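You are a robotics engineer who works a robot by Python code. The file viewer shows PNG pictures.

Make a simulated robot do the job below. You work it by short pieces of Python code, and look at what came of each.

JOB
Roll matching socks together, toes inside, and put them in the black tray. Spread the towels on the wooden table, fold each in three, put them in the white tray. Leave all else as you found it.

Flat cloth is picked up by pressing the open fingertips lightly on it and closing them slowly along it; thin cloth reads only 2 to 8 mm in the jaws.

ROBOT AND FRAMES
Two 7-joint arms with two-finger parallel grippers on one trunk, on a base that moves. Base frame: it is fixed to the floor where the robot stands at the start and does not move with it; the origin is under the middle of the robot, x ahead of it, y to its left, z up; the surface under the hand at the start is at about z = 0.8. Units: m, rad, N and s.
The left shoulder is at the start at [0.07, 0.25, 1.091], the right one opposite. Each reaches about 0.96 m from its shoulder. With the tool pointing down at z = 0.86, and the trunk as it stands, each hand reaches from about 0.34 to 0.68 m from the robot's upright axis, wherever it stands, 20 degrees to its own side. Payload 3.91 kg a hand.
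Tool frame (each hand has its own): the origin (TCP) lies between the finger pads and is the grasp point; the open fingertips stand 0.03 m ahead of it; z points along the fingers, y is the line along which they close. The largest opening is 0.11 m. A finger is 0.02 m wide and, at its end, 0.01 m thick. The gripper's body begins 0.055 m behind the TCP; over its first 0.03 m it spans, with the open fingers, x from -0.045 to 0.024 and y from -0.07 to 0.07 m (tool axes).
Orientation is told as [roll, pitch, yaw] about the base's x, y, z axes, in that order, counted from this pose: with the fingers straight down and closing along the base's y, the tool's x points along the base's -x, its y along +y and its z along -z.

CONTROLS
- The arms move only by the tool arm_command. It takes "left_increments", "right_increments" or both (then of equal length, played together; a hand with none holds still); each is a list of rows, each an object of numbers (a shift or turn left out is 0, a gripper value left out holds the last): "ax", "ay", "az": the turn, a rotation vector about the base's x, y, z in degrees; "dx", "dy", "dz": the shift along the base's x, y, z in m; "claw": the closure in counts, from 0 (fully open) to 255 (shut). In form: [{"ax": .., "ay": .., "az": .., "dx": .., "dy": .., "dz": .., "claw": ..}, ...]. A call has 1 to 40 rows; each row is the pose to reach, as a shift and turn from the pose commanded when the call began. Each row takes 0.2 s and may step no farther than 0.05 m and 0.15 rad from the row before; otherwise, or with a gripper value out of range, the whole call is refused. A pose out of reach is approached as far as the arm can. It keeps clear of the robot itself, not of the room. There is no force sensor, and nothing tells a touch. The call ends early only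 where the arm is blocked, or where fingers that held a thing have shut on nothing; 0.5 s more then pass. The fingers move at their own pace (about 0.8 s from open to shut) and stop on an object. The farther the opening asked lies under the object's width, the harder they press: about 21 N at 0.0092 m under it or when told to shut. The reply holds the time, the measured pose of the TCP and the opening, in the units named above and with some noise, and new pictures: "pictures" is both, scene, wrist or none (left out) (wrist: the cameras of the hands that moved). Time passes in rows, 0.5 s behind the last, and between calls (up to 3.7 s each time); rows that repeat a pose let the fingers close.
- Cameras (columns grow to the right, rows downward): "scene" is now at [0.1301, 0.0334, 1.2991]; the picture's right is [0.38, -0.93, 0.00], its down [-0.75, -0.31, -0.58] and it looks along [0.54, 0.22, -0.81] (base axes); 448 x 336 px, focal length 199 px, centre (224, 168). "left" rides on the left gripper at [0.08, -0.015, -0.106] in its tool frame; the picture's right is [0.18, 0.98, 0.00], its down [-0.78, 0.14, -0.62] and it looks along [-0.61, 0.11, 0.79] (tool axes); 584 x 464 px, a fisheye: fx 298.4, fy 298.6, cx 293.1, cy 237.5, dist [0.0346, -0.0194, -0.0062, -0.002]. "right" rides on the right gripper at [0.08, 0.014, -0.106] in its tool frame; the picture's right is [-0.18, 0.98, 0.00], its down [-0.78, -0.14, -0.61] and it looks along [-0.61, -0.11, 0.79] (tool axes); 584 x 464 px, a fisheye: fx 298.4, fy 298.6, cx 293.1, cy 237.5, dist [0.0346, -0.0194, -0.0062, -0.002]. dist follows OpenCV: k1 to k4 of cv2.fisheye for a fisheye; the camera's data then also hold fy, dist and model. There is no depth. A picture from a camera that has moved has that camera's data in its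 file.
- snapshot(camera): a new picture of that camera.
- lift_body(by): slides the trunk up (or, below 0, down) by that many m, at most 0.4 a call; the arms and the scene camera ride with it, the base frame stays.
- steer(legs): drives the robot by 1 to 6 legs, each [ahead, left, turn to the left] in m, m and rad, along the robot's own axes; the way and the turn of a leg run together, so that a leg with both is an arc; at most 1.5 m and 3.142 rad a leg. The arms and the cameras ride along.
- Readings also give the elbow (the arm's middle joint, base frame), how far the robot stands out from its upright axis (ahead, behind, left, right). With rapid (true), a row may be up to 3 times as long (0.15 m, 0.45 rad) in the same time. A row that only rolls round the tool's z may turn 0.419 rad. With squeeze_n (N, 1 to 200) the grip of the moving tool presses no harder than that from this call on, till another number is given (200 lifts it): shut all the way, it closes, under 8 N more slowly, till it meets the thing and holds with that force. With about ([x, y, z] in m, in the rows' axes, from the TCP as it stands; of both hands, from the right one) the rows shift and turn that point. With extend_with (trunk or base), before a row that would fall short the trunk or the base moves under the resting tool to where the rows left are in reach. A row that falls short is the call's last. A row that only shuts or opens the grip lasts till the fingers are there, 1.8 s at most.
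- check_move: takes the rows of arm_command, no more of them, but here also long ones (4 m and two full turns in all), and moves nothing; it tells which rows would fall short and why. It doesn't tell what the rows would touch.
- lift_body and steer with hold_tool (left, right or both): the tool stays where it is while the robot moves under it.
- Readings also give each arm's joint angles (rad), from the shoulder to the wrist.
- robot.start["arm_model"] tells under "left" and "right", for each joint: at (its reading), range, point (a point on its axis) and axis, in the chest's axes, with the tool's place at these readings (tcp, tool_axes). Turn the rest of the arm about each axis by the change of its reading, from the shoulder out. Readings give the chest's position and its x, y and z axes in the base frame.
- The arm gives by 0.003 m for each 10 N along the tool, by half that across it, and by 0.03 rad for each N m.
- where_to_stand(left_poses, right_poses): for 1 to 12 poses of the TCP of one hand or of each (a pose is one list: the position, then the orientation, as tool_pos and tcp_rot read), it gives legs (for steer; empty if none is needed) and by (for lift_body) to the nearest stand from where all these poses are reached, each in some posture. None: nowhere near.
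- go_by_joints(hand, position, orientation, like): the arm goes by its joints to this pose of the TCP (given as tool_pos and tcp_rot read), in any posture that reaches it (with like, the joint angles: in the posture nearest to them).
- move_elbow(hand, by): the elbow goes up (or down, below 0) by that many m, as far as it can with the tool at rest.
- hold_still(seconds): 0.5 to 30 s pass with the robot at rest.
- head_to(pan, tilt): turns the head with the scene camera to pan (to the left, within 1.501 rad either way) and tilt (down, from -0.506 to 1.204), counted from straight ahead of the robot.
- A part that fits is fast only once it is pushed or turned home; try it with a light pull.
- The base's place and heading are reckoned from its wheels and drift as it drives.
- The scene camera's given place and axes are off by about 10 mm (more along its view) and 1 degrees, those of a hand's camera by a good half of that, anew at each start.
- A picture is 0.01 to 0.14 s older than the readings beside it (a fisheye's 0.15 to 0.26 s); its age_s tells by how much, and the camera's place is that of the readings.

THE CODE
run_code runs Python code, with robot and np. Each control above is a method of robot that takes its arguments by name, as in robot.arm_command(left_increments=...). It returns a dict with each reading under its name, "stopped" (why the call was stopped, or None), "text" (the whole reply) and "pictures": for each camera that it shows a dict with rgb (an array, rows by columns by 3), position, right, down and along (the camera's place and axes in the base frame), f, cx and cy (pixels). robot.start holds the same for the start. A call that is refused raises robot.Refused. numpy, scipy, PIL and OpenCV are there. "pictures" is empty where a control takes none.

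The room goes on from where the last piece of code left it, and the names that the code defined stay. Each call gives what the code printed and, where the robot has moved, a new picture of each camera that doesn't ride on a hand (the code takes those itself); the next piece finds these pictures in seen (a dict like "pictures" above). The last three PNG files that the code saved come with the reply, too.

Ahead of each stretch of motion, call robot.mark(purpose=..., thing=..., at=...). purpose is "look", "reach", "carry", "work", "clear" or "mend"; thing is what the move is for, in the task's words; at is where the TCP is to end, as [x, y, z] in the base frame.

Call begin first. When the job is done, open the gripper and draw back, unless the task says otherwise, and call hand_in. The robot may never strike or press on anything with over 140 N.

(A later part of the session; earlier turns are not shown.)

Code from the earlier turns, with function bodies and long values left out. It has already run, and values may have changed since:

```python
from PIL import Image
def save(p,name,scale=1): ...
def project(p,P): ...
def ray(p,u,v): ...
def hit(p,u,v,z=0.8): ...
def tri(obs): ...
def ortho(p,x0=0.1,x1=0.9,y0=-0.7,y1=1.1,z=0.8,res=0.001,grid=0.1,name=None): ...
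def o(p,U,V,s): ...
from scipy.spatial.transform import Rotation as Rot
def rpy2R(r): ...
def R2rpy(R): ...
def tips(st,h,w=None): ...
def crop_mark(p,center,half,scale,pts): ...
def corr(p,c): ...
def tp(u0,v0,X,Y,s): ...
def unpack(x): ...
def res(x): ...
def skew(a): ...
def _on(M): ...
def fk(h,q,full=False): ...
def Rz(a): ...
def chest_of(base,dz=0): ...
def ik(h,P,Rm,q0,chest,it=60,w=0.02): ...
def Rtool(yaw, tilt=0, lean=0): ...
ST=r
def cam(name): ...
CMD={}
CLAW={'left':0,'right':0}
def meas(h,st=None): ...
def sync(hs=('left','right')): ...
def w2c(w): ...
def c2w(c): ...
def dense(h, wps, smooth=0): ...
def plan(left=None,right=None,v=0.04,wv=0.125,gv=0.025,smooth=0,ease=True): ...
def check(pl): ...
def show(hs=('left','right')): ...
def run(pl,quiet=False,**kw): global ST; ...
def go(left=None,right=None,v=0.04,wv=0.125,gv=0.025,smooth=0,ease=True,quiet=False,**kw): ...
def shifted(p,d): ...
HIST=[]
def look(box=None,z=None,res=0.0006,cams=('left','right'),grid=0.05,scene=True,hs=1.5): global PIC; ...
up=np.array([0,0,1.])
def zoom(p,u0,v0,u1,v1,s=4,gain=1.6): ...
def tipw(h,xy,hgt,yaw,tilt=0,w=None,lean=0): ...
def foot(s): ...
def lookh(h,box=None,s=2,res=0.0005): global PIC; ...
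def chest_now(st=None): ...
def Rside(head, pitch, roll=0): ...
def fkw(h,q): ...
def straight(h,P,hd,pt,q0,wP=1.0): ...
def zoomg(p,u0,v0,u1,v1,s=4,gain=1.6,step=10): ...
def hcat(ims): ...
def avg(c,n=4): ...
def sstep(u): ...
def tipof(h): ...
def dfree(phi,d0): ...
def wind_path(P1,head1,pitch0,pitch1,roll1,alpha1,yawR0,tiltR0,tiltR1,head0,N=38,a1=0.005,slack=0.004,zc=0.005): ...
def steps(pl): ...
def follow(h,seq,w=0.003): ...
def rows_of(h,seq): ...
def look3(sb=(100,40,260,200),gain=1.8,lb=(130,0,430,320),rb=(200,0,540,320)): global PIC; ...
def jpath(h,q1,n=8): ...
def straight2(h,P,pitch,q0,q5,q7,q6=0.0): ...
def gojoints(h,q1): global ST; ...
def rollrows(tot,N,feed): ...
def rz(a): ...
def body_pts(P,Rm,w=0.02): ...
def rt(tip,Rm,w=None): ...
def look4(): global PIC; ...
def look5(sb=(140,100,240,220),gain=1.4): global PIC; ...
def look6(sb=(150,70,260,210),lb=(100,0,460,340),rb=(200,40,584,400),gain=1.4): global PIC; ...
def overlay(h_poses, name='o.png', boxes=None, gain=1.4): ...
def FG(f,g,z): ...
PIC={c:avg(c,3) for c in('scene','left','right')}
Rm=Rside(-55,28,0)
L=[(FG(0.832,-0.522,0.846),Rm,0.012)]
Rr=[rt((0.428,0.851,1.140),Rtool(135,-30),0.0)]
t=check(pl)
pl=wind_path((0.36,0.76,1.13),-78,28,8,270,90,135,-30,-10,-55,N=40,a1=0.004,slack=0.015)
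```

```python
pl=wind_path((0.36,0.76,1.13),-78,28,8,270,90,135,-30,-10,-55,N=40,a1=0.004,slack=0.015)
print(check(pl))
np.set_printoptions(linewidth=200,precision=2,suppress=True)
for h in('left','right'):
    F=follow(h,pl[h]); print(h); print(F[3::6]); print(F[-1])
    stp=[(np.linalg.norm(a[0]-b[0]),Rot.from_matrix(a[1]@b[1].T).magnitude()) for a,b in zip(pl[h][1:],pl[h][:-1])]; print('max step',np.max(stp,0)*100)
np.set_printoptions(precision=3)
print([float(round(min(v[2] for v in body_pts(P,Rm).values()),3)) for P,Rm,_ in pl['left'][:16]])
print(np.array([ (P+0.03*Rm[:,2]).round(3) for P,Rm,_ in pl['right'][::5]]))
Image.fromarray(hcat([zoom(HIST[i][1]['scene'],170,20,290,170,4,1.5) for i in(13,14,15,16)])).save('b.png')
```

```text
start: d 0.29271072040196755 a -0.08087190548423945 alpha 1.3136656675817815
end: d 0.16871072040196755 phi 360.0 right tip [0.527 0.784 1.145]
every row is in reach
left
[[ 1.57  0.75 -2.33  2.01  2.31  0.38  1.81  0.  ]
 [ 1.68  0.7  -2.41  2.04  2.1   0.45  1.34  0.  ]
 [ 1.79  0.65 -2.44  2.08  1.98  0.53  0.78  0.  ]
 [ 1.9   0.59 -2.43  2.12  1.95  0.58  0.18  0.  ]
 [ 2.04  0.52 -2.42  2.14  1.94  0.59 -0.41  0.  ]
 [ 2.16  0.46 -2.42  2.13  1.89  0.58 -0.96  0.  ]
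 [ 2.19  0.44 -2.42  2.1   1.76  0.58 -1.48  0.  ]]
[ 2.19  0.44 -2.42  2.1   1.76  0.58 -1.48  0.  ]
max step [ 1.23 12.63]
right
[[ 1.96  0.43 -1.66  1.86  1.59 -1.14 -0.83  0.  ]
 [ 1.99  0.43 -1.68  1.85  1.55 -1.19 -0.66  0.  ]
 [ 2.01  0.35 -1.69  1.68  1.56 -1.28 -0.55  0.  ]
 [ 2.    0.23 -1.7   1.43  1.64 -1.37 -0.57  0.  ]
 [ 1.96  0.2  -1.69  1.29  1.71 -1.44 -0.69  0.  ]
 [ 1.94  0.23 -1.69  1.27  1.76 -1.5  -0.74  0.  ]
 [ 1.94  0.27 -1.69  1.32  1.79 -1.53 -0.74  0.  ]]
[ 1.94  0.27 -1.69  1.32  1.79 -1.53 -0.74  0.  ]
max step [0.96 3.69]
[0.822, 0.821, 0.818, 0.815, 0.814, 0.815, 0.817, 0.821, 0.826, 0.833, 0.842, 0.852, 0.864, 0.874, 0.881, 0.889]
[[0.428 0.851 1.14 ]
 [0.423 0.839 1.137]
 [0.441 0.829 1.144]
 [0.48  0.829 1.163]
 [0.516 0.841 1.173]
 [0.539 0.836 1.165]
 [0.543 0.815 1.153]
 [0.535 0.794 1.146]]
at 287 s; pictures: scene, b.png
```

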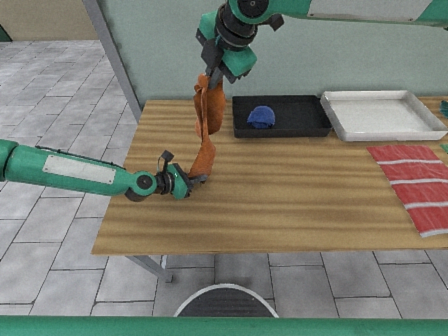

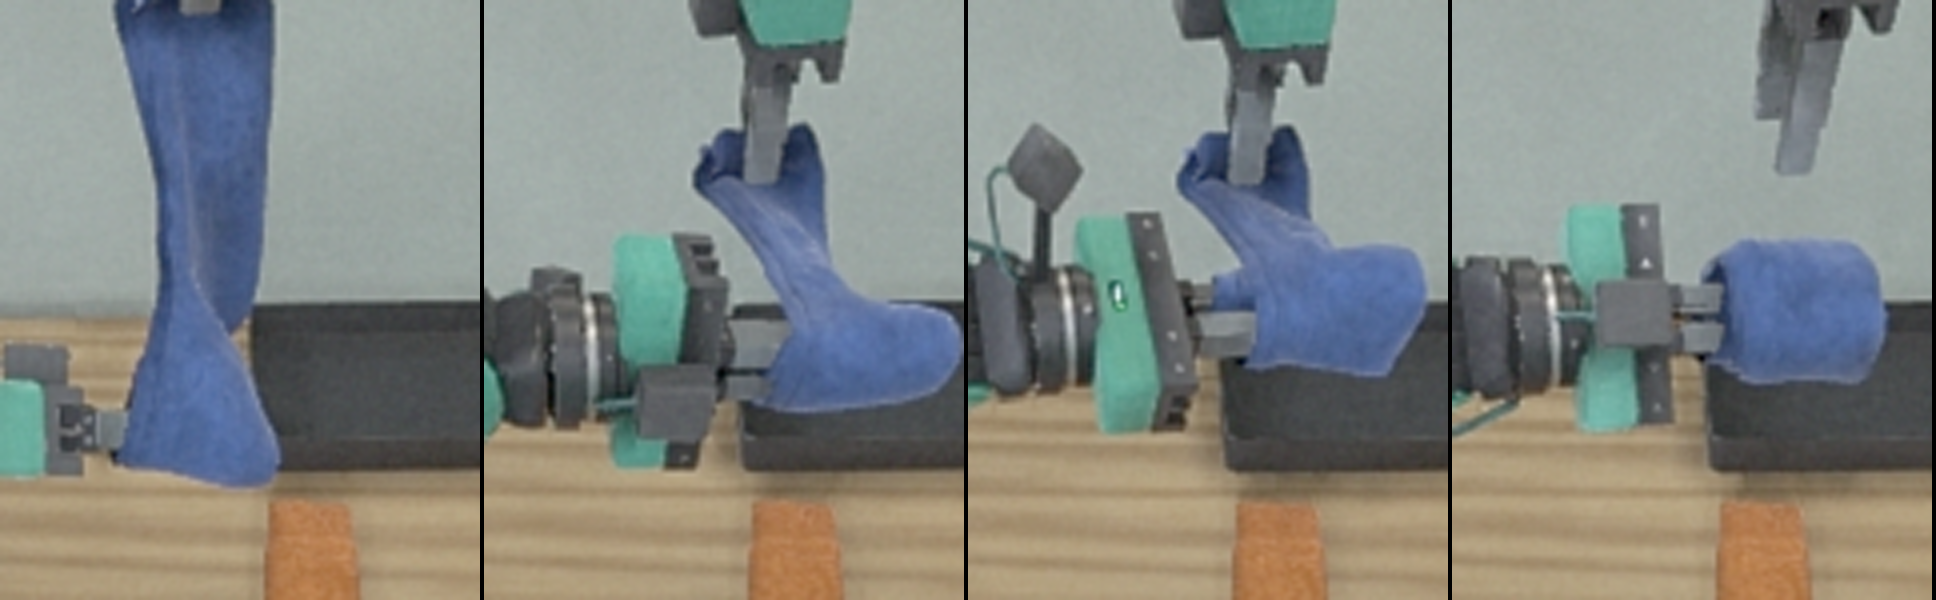

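```python
for h in pl:
    pl[h]=[(P+up*0.018*np.sin(np.pi*min((i+0.5)/20,1)),Rm,w) for i,(P,Rm,w) in enumerate(pl[h])]
PLW=pl
p1={h:s[:24] for h,s in PLW.items()}
t=check(p1); print(t)
if 'every row is in reach' in t:
    robot.mark(purpose='work',thing='orange socks: roll them up from the toes',at=[float(x) for x in PLW['left'][-1][0]])
    run(p1)
    look6(sb=(170,40,280,180))
```

```text
every row is in reach
left [0.367 0.811 1.032] err [-0.001  0.     0.001] rot err 0.003 w 0.0042 q [ 1.81  0.68 -2.24  2.14  2.01  0.43 -0.19]
right [0.52  0.837 1.198] err [-0.001 -0.001  0.   ] rot err 0.005 w 0.0053 q [ 2.    0.22 -1.7   1.4   1.68 -1.39 -0.6 ]
at 293 s; pictures: scene, s.png, h.png
```

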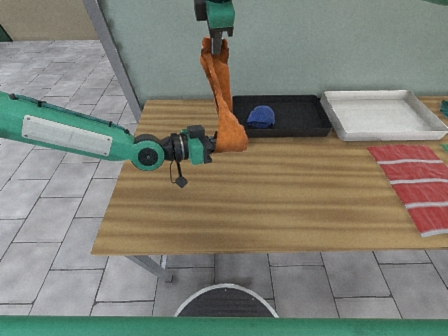

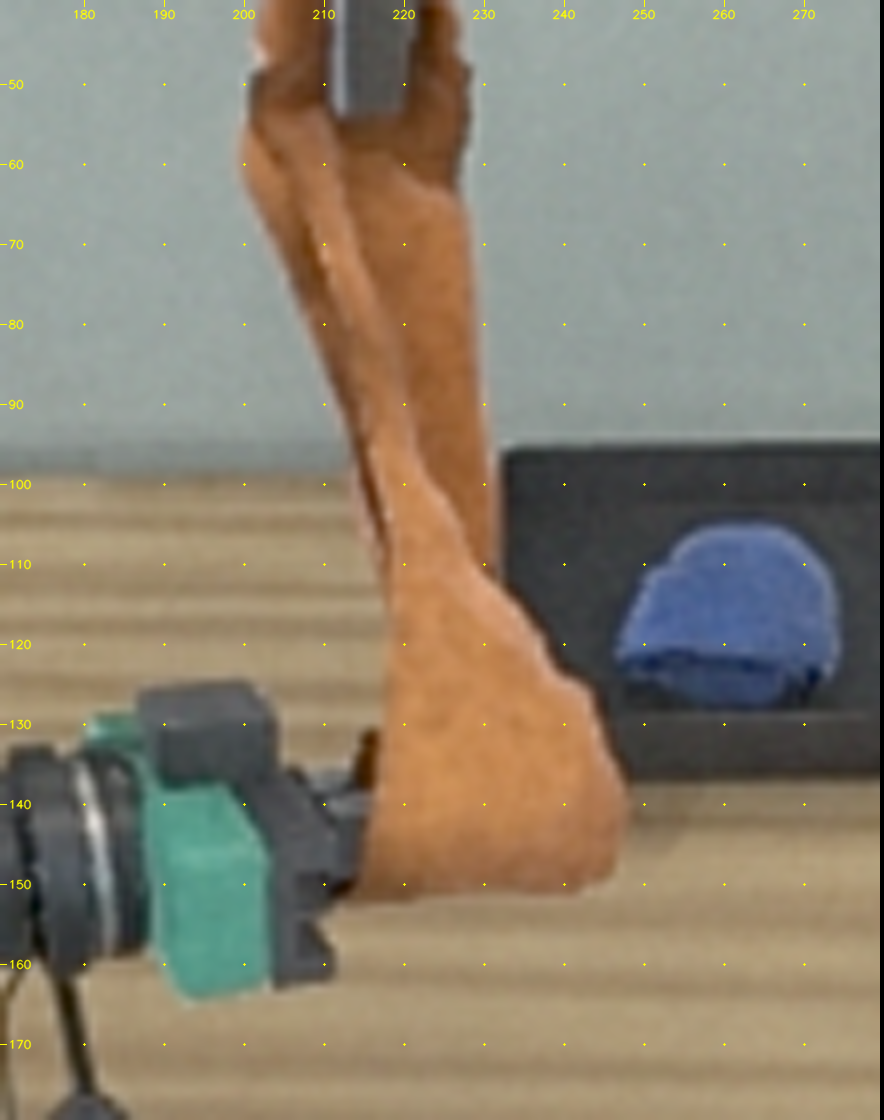

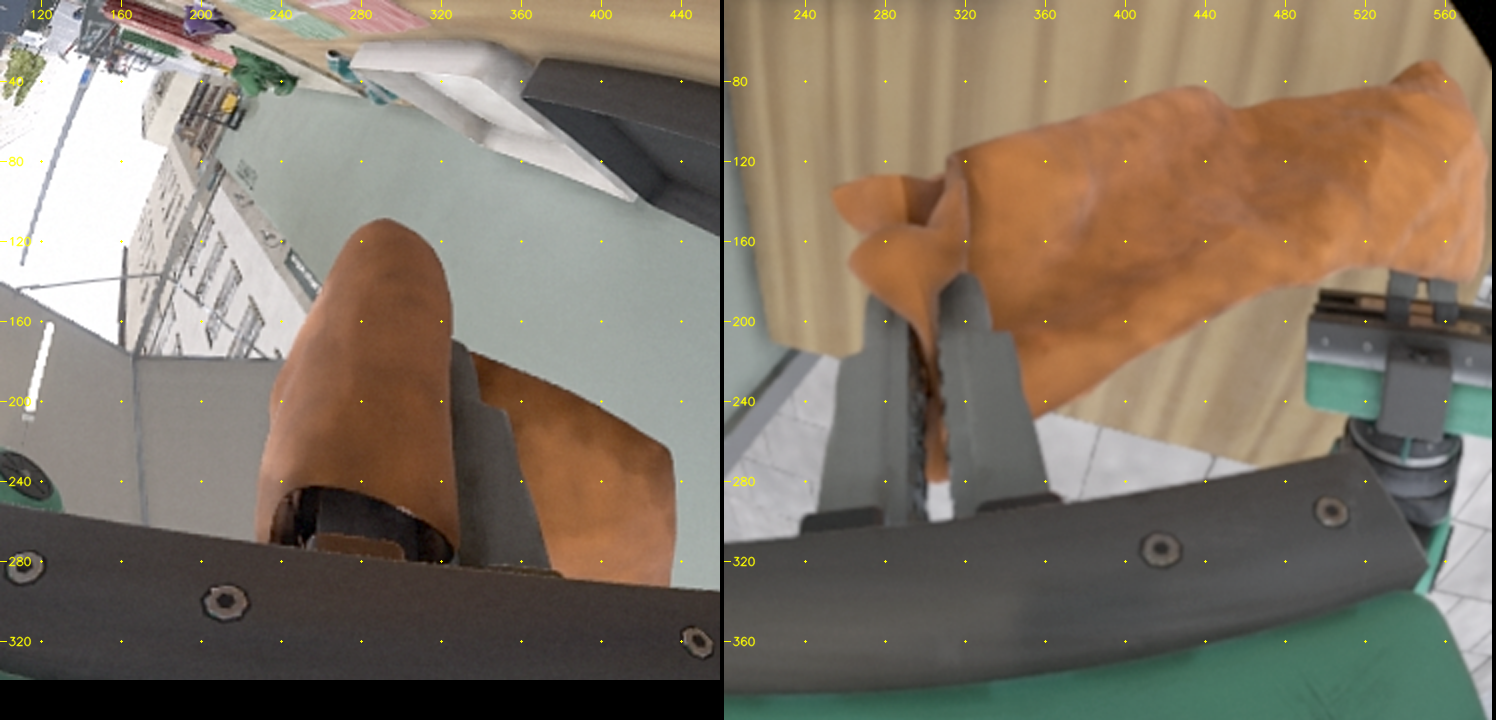

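```python
p2={h:s[24:] for h,s in PLW.items()}
t=check(p2); print(t)
if 'every row is in reach' in t:
    robot.mark(purpose='work',thing='orange socks: roll them up from the toes',at=[float(x) for x in PLW['left'][-1][0]])
    run(p2)
    look6(sb=(180,40,290,160))
```

```text
every row is in reach
left [0.36  0.759 1.131] err [ 0.    -0.001  0.001] rot err 0.002 w 0.0042 q [ 2.03  0.57 -2.2   2.11  1.78  0.36 -1.61]
right [0.522 0.782 1.174] err [-0.001 -0.001  0.   ] rot err 0.007 w 0.005 q [ 1.96  0.28 -1.71  1.34  1.81 -1.51 -0.74]
at 299 s; pictures: scene, s.png, h.png
```

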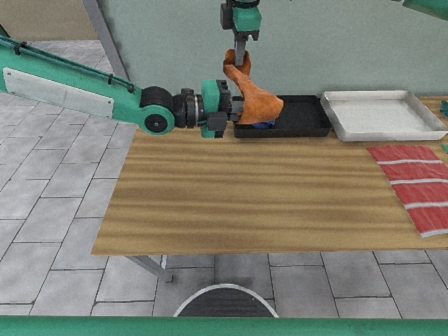

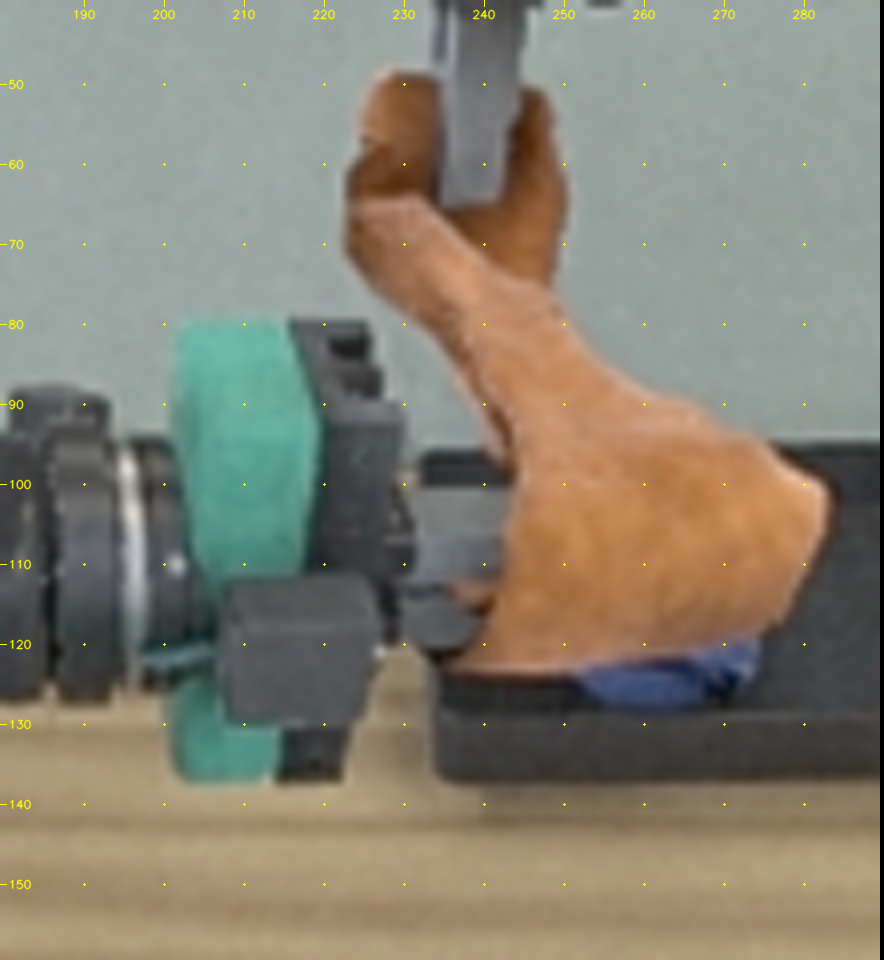

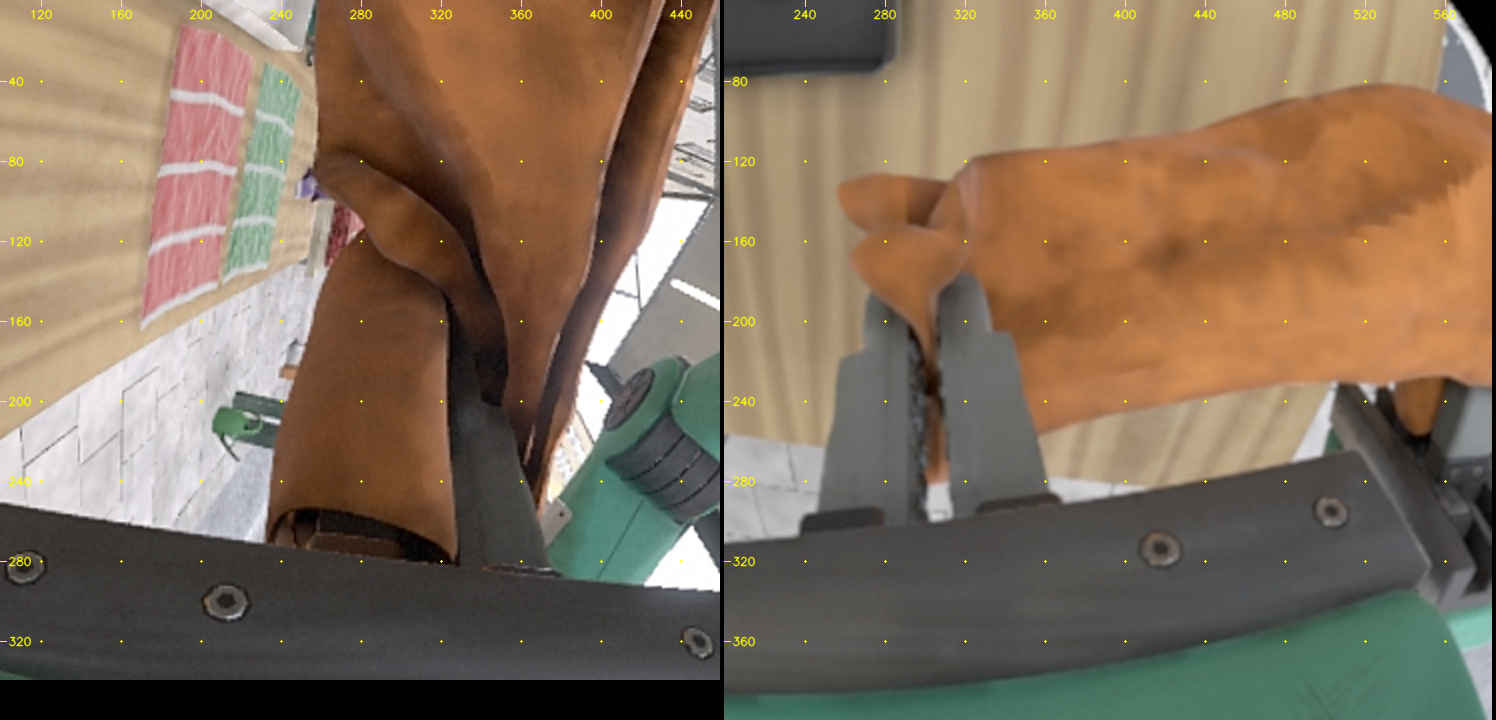

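```python
q0=np.array(ST['left_joint angles']); Pm=fkw('left',q0)[0]
q1=straight2('left',Pm+np.array([0.978,0.208,0])*0.054,6,q0,0.95,-2.9)
print(q0,q1)
tr=tipof('right')
for u in np.linspace(0,1,7):
    P,Rm,_=fkw('left',q0+(q1-q0)*u); rel=Rm.T@(tr-P)
    print(P.round(3),'head',round(np.degrees(np.arctan2(Rm[1,2],Rm[0,2]))),'pitch',round(-np.degrees(np.arcsin(Rm[2,2]))),'d',round(np.hypot(*rel[:2]),3),'a',round(rel[2],3),'ang',round(np.degrees(np.arctan2(-rel[1],rel[0]))))
```

```text
[ 2.033  0.569 -2.199  2.112  1.782  0.358 -1.609] [ 1.583  0.701 -1.687  1.995  0.95   0.    -2.9  ]
[0.357 0.758 1.133] head -78 pitch 8 d 0.172 a 0.008 ang -4
[0.355 0.751 1.134] head -80 pitch 8 d 0.176 a -0.005 ang 14
[0.357 0.748 1.134] head -81 pitch 7 d 0.174 a -0.011 ang 33
[0.364 0.748 1.134] head -81 pitch 7 d 0.168 a -0.012 ang 51
[0.375 0.751 1.134] head -80 pitch 7 d 0.156 a -0.007 ang 69
[0.391 0.758 1.134] head -77 pitch 6 d 0.14 a 0.003 ang 86
[0.41  0.769 1.133] head -74 pitch 6 d 0.118 a 0.016 ang 103
at 299 s; pictures: none, as the robot has not moved
```

```python
dv=np.array([0.978,0.208,0])
robot.mark(purpose='work',thing='orange socks: roll them up from the toes',at=[float(x) for x in CMD['left'][0]+dv*0.034])
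go(right=[(CMD['right'][0]-dv*0.024,CMD['right'][1],0.0)],v=0.02)
q0=np.array(ST['left_joint angles']); Pm=fkw('left',q0)[0]
q1=straight2('left',Pm+dv*0.034,6,q0,0.95,-2.9)
gojoints('left',q1)
look6(sb=(180,40,290,160))
print(CLAW,CMD['left'][0],tipof('right'))
```

```text
right [0.497 0.777 1.175] err [-0.002 -0.002  0.   ] rot err 0.006 w 0.005 q [ 1.97  0.33 -1.7   1.44  1.81 -1.51 -0.68]
stopped None took 2.3999999999999773
left [0.393 0.766 1.131] err [0. 0. 0.] rot err 0.000 w 0.0042 q [ 1.58  0.7  -1.69  2.04  0.73 -0.   -2.68]
{'left': 255, 'right': 255} [0.393 0.766 1.131] [0.504 0.779 1.145]
at 305 s; pictures: scene, s.png, h.png
```

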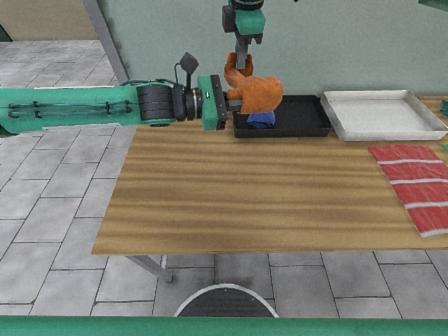

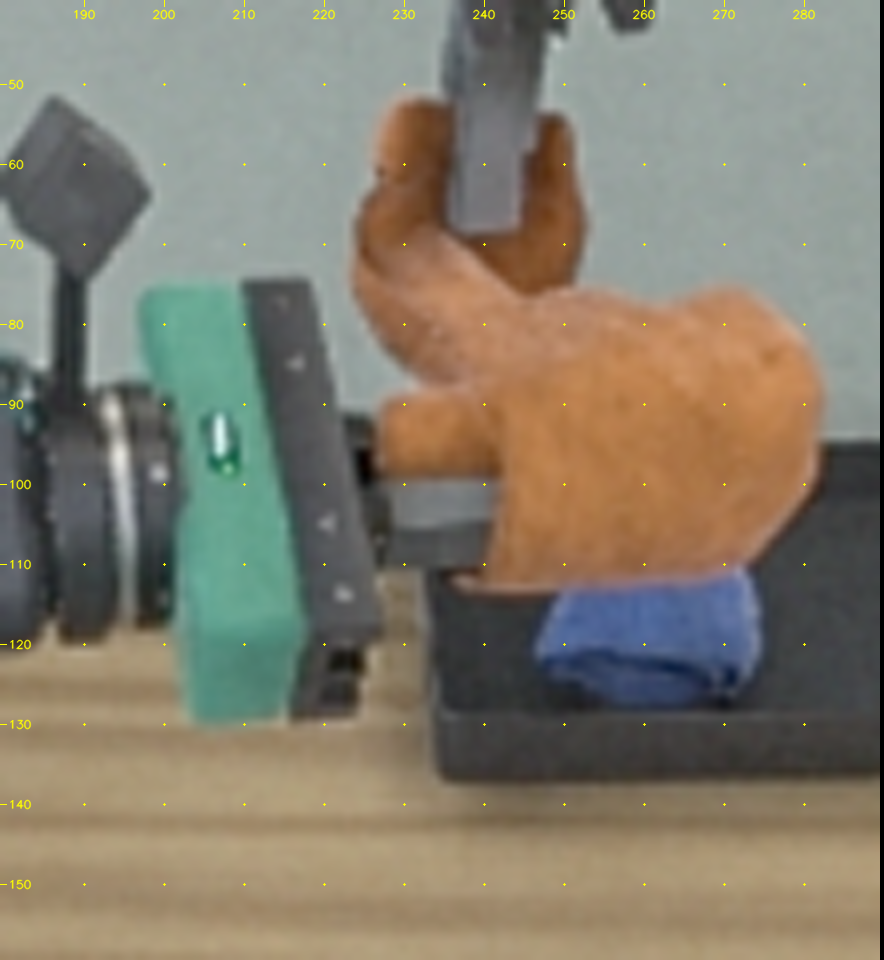

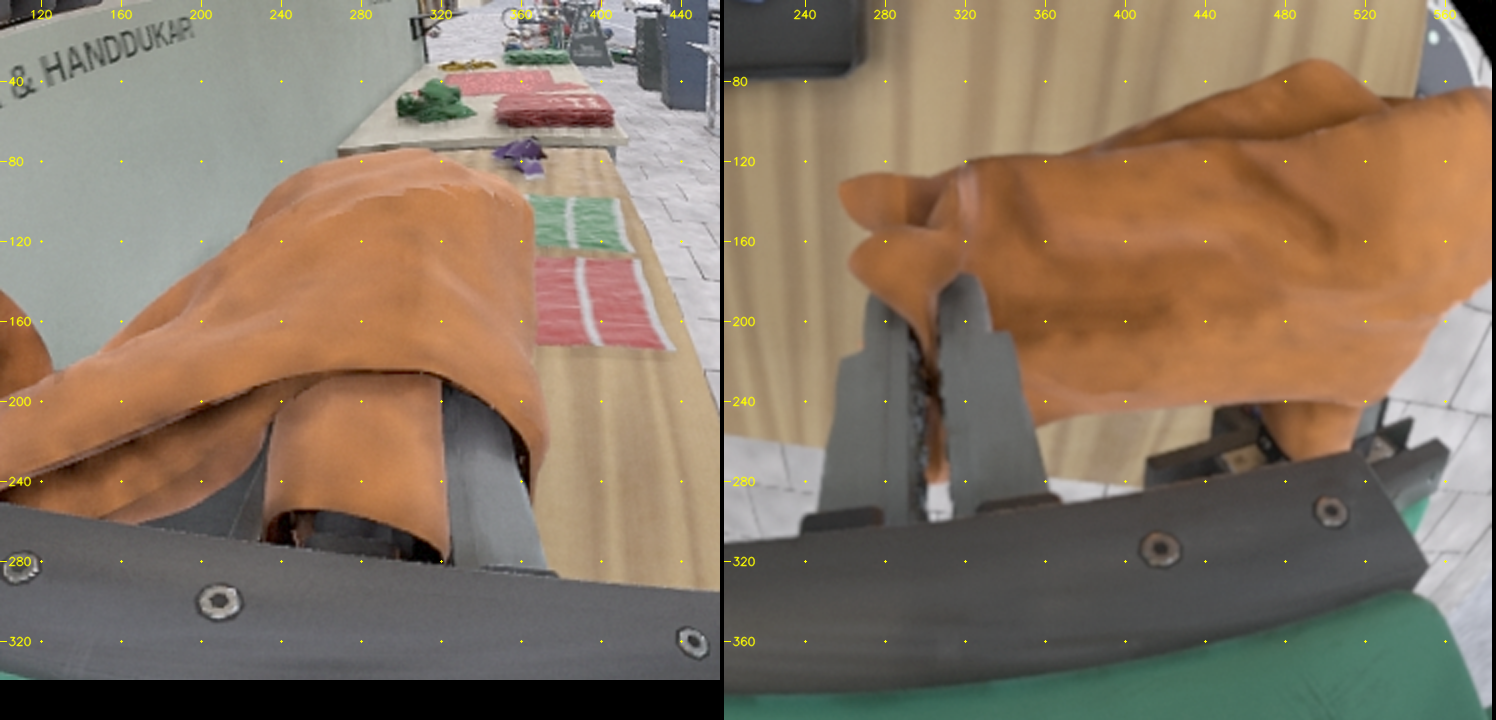

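```python
P,Rm=CMD['left']; N=16
wts=np.ones(N); wts[0]=wts[-1]=0.5; us=np.cumsum(wts)/wts.sum()
Lq=[(P,Rm@Rot.from_euler('z',210*u,degrees=True).as_matrix(),0.0) for u in us]
ax=Rm[:,2]; hd=np.degrees(np.arctan2(ax[1],ax[0])); far=np.array([np.cos(np.radians(hd+90)),np.sin(np.radians(hd+90)),0])
t0=tipof('right'); RR=CMD['right'][1]
t1=P+far*0.058+ax*0.005+up*0.016
t2=t1+up*0.05+far*0.006+ax*0.02
Rq=[]
for u in us:
    if u<=0.68: tp=t0+(t1-t0)*min(1,u/0.64); w=0.0
    else:
        k=(u-0.68)/0.32; tp=t1+(t2-t1)*sstep((k-0.25)/0.75); w=0.04*min(1,0.3+k)
    Rq.append((tp-0.03*RR[:,2],RR,w))
pl={'left':Lq,'right':Rq}
print(hd,t0,t1,t2); t=check(pl); print(t)
if 'every row is in reach' in t:
    robot.mark(purpose='work',thing='orange socks: roll them up to the cuffs',at=[float(x) for x in P])
    run(pl)
    look6(sb=(180,40,290,160))
```

```text
-75.98351197173668 [0.504 0.779 1.145] [0.451 0.776 1.146] [0.461 0.758 1.194]
every row is in reach
left [0.394 0.766 1.131] err [ 0.001 -0.     0.   ] rot err 0.004 w 0.0042 q [ 1.58  0.7  -1.69  2.04 -2.58  0.01 -3.03]
right [0.455 0.756 1.224] err [-0.001 -0.001  0.001] rot err 0.009 w 0.0401 q [ 2.06  0.4  -1.66  1.54  1.88 -1.58 -0.64]
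at 310 s; pictures: scene, s.png, h.png
```

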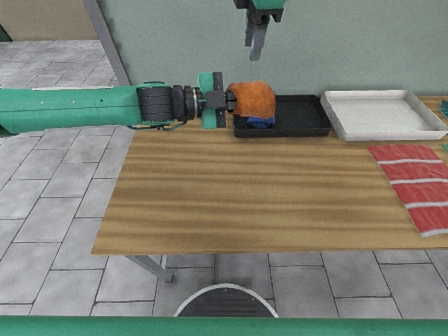

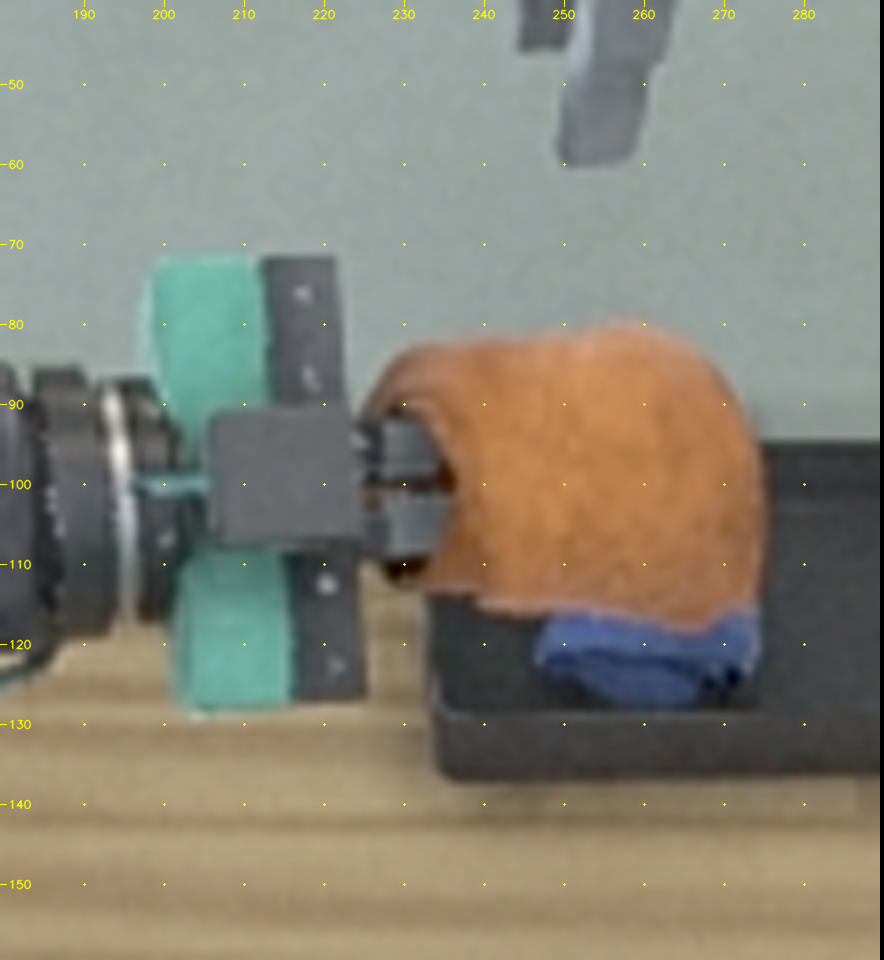

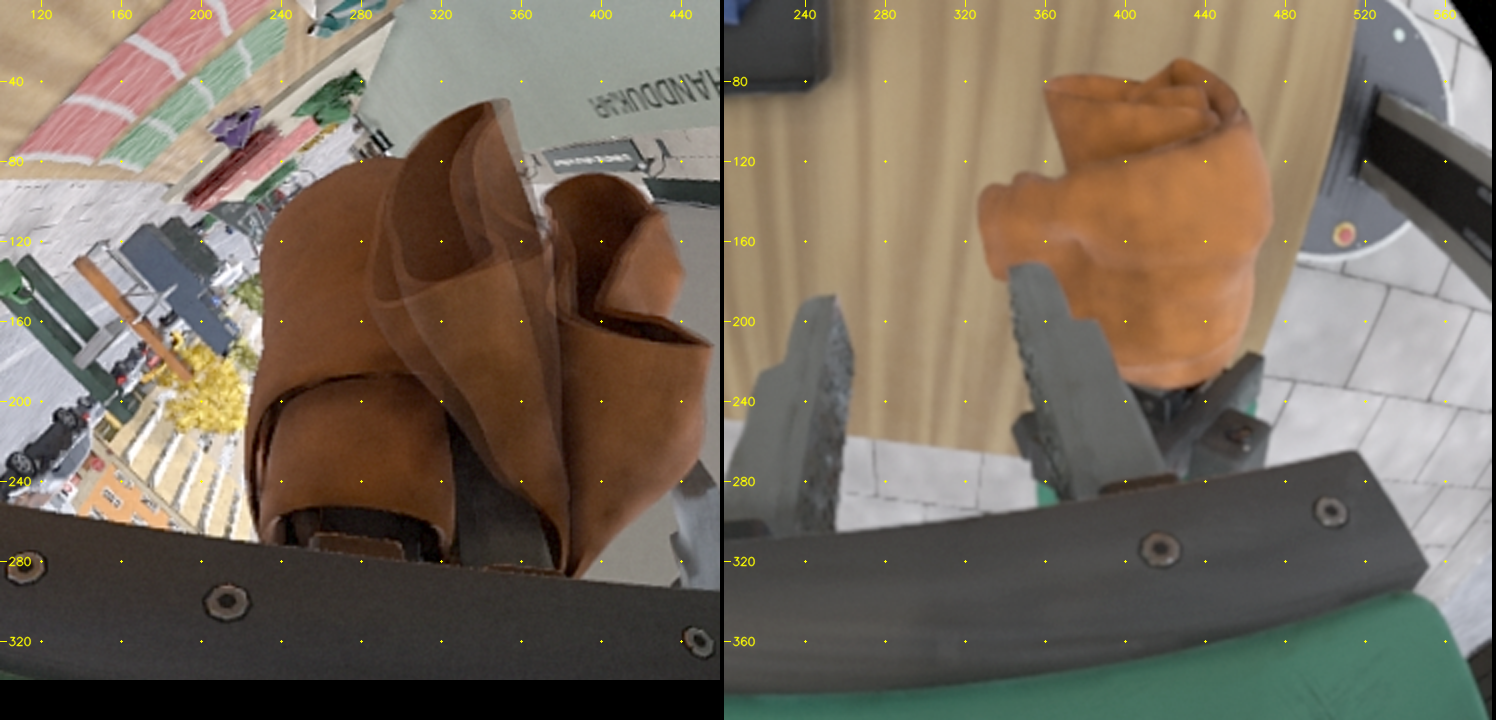

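```python
PIC={c:avg(c,3) for c in('scene','left','right')}; HIST.append((ST,PIC))
B=HIST[16][1]
Image.fromarray(hcat([zoomg(PIC['left'],200,20,500,300,3,1.6,40),zoomg(B['left'],200,20,500,300,3,1.6,40)])).save('h.png')
Image.fromarray(hcat([zoomg(PIC['right'],300,40,520,280,4,1.4,20),zoomg(B['right'],300,40,520,280,4,1.4,20)])).save('s.png')
# roll extent along the axis
P,Rm=meas('left'); ax=Rm[:,2]
import cv2
im=np.ascontiguousarray(zoom(PIC['right'],300,40,520,280,4,1.4)); im2=np.ascontiguousarray(zoom(PIC['scene'],210,65,290,135,12,1.4))
for a in np.arange(-0.05,0.091,0.01):
    for I,c,o_,s in((im,'right',(300,40),4),(im2,'scene',(210,65),12)):
        uv=project(PIC[c],np.array([P+ax*a]))[0]; q=((uv-o_+0.5)*s).astype(int); cv2.circle(I,tuple(map(int,q)),3,(0,255,255),-1); cv2.putText(I,'%d'%round(a*100),(int(q[0])-5,int(q[1])-6),0,0.45,(0,0,255),1)
Image.fromarray(hcat([im,im2])).save('z.png')
```

```text
at 310 s; pictures: h.png, s.png, z.png
```

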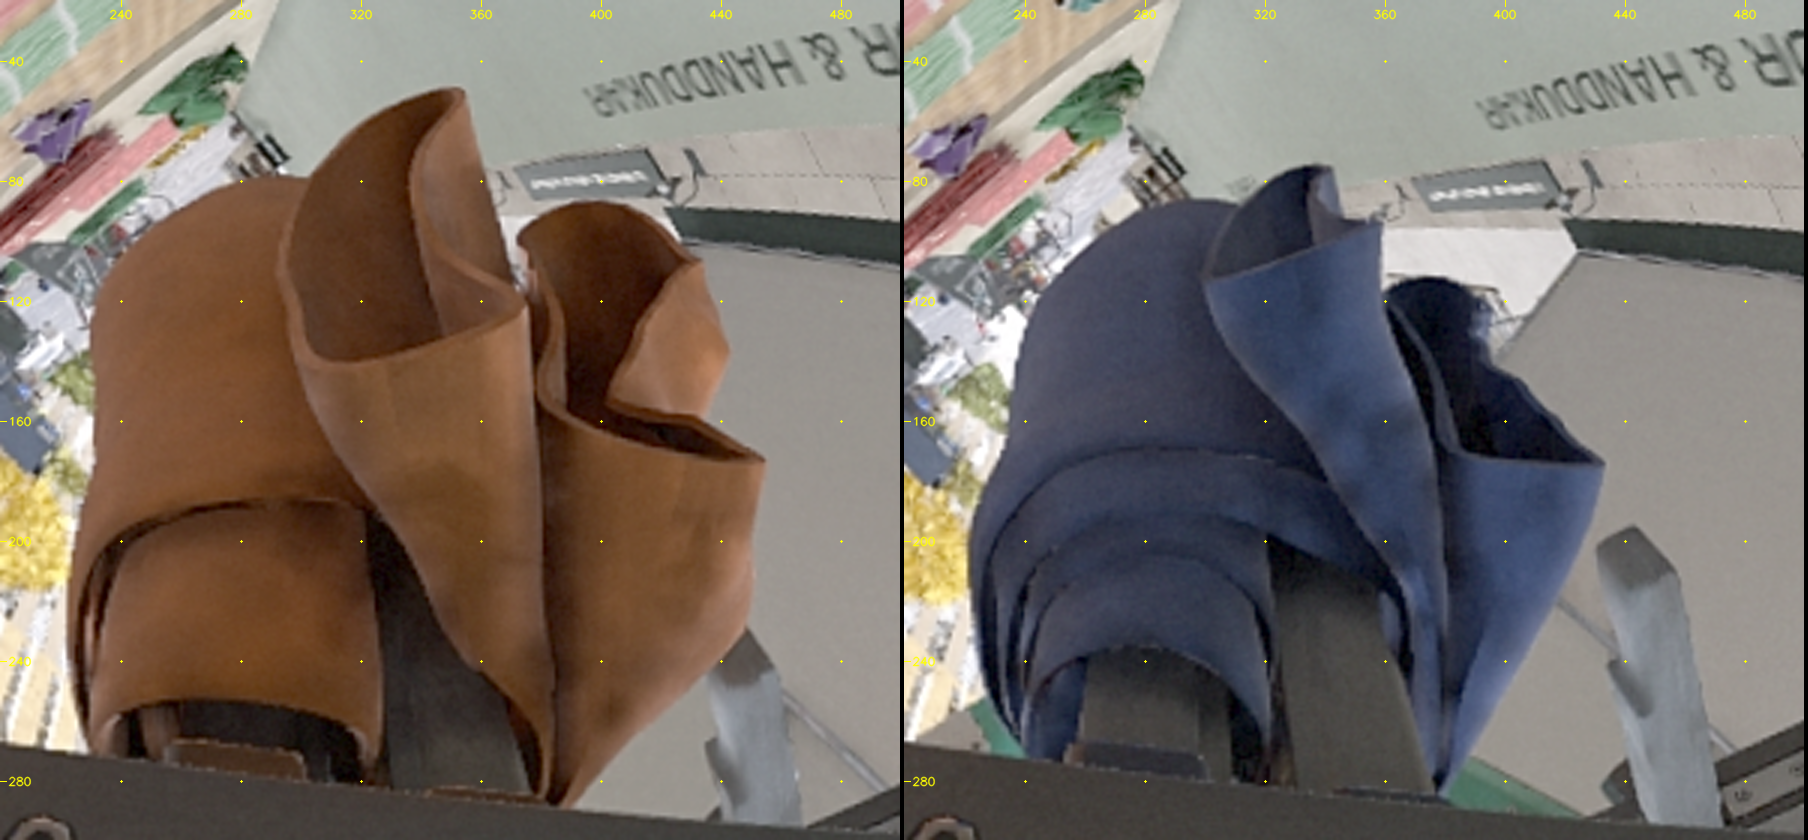

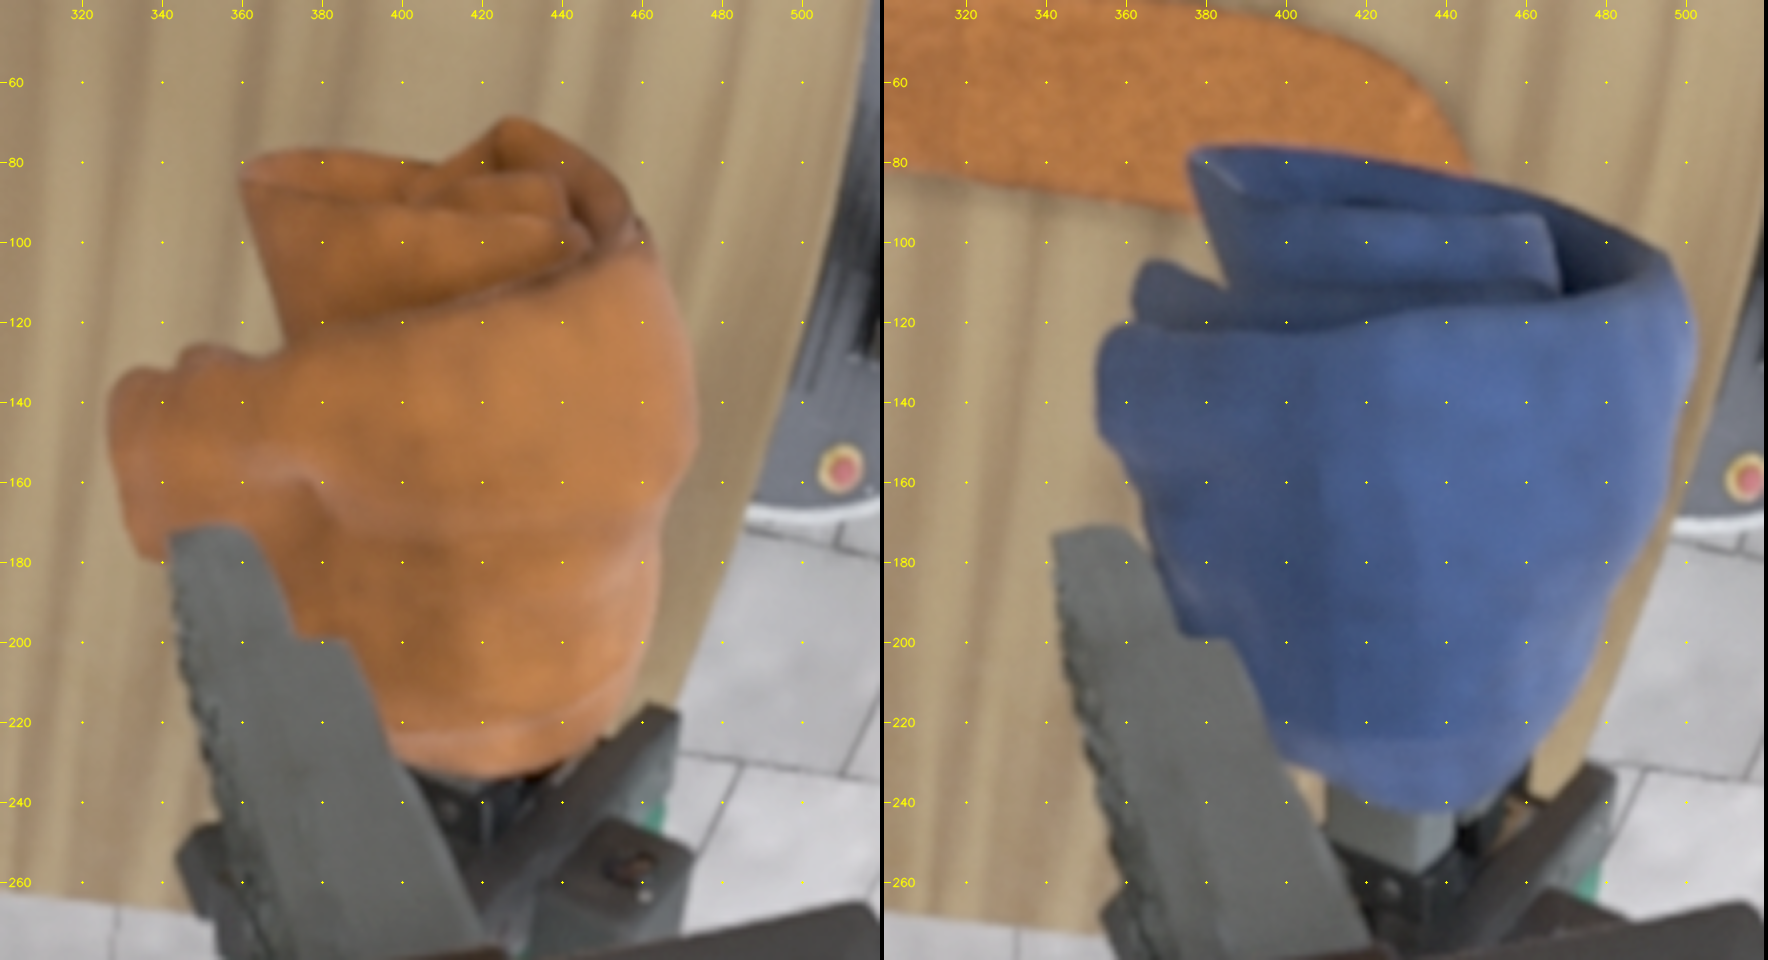

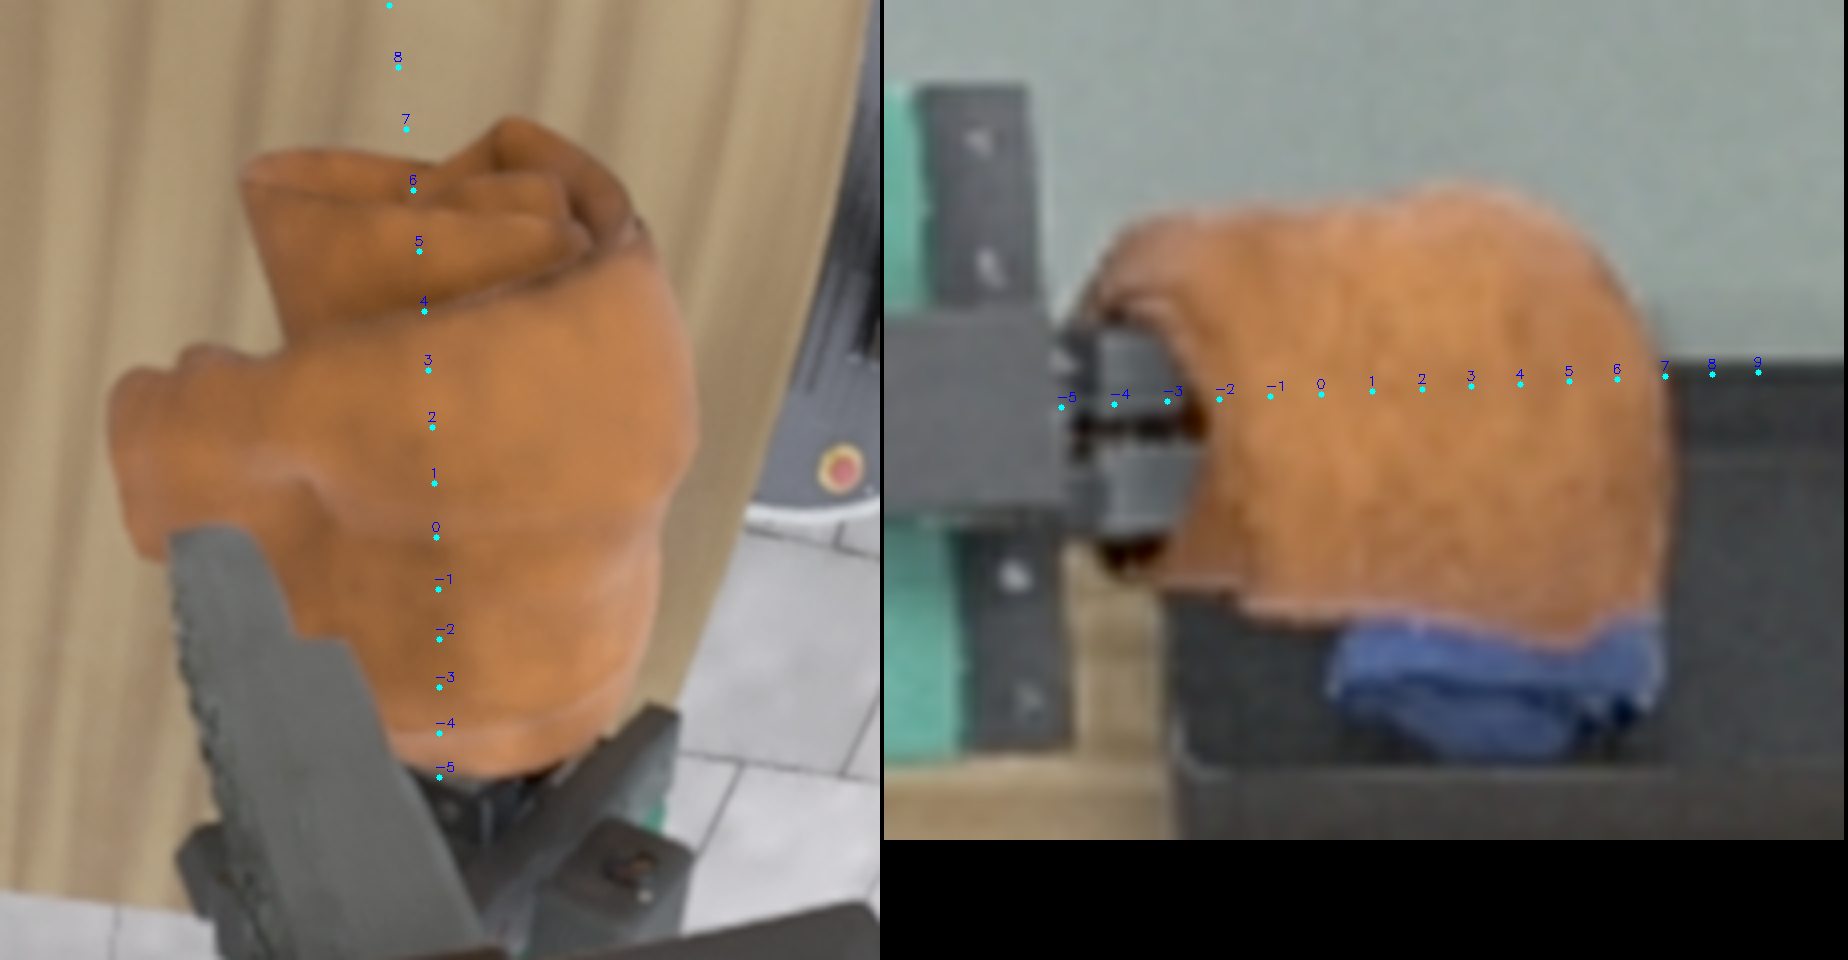

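```python
P,Rm=CMD['left']; ax=Rm[:,2].copy(); hd=np.degrees(np.arctan2(ax[1],ax[0])); far=np.array([np.cos(np.radians(hd+90)),np.sin(np.radians(hd+90)),0])
RG=Rtool(hd+180,20,5); G=P+ax*0.048+far*0.004+up*0.004
print(RG[:,0]@ax,RG[:,2]@ax)
Rr=[(G-RG[:,2]*0.085,Rtool(hd+180,12,4),0.10),(G-RG[:,2]*0.04,RG,0.106),(G,RG,0.106)]
pl=plan(right=Rr,v=0.025,gv=0.02,smooth=5)
t=check(pl); print(len(pl['right']),t)
if 'every row is in reach' in t:
    robot.mark(purpose='reach',thing='rolled orange socks',at=[float(x) for x in G])
    run(pl)
    look6(sb=(200,40,310,160),lb=(180,0,540,340),rb=(120,40,500,400))
```

```text
0.9993273445189765 0.009931689531579337
8 every row is in reach
right [0.407 0.72  1.131] err [-0.001 -0.001  0.001] rot err 0.003 w 0.1065 q [ 1.88  0.44 -1.71  1.52  2.17 -1.75 -0.7 ]
at 313 s; pictures: scene, s.png, h.png
```

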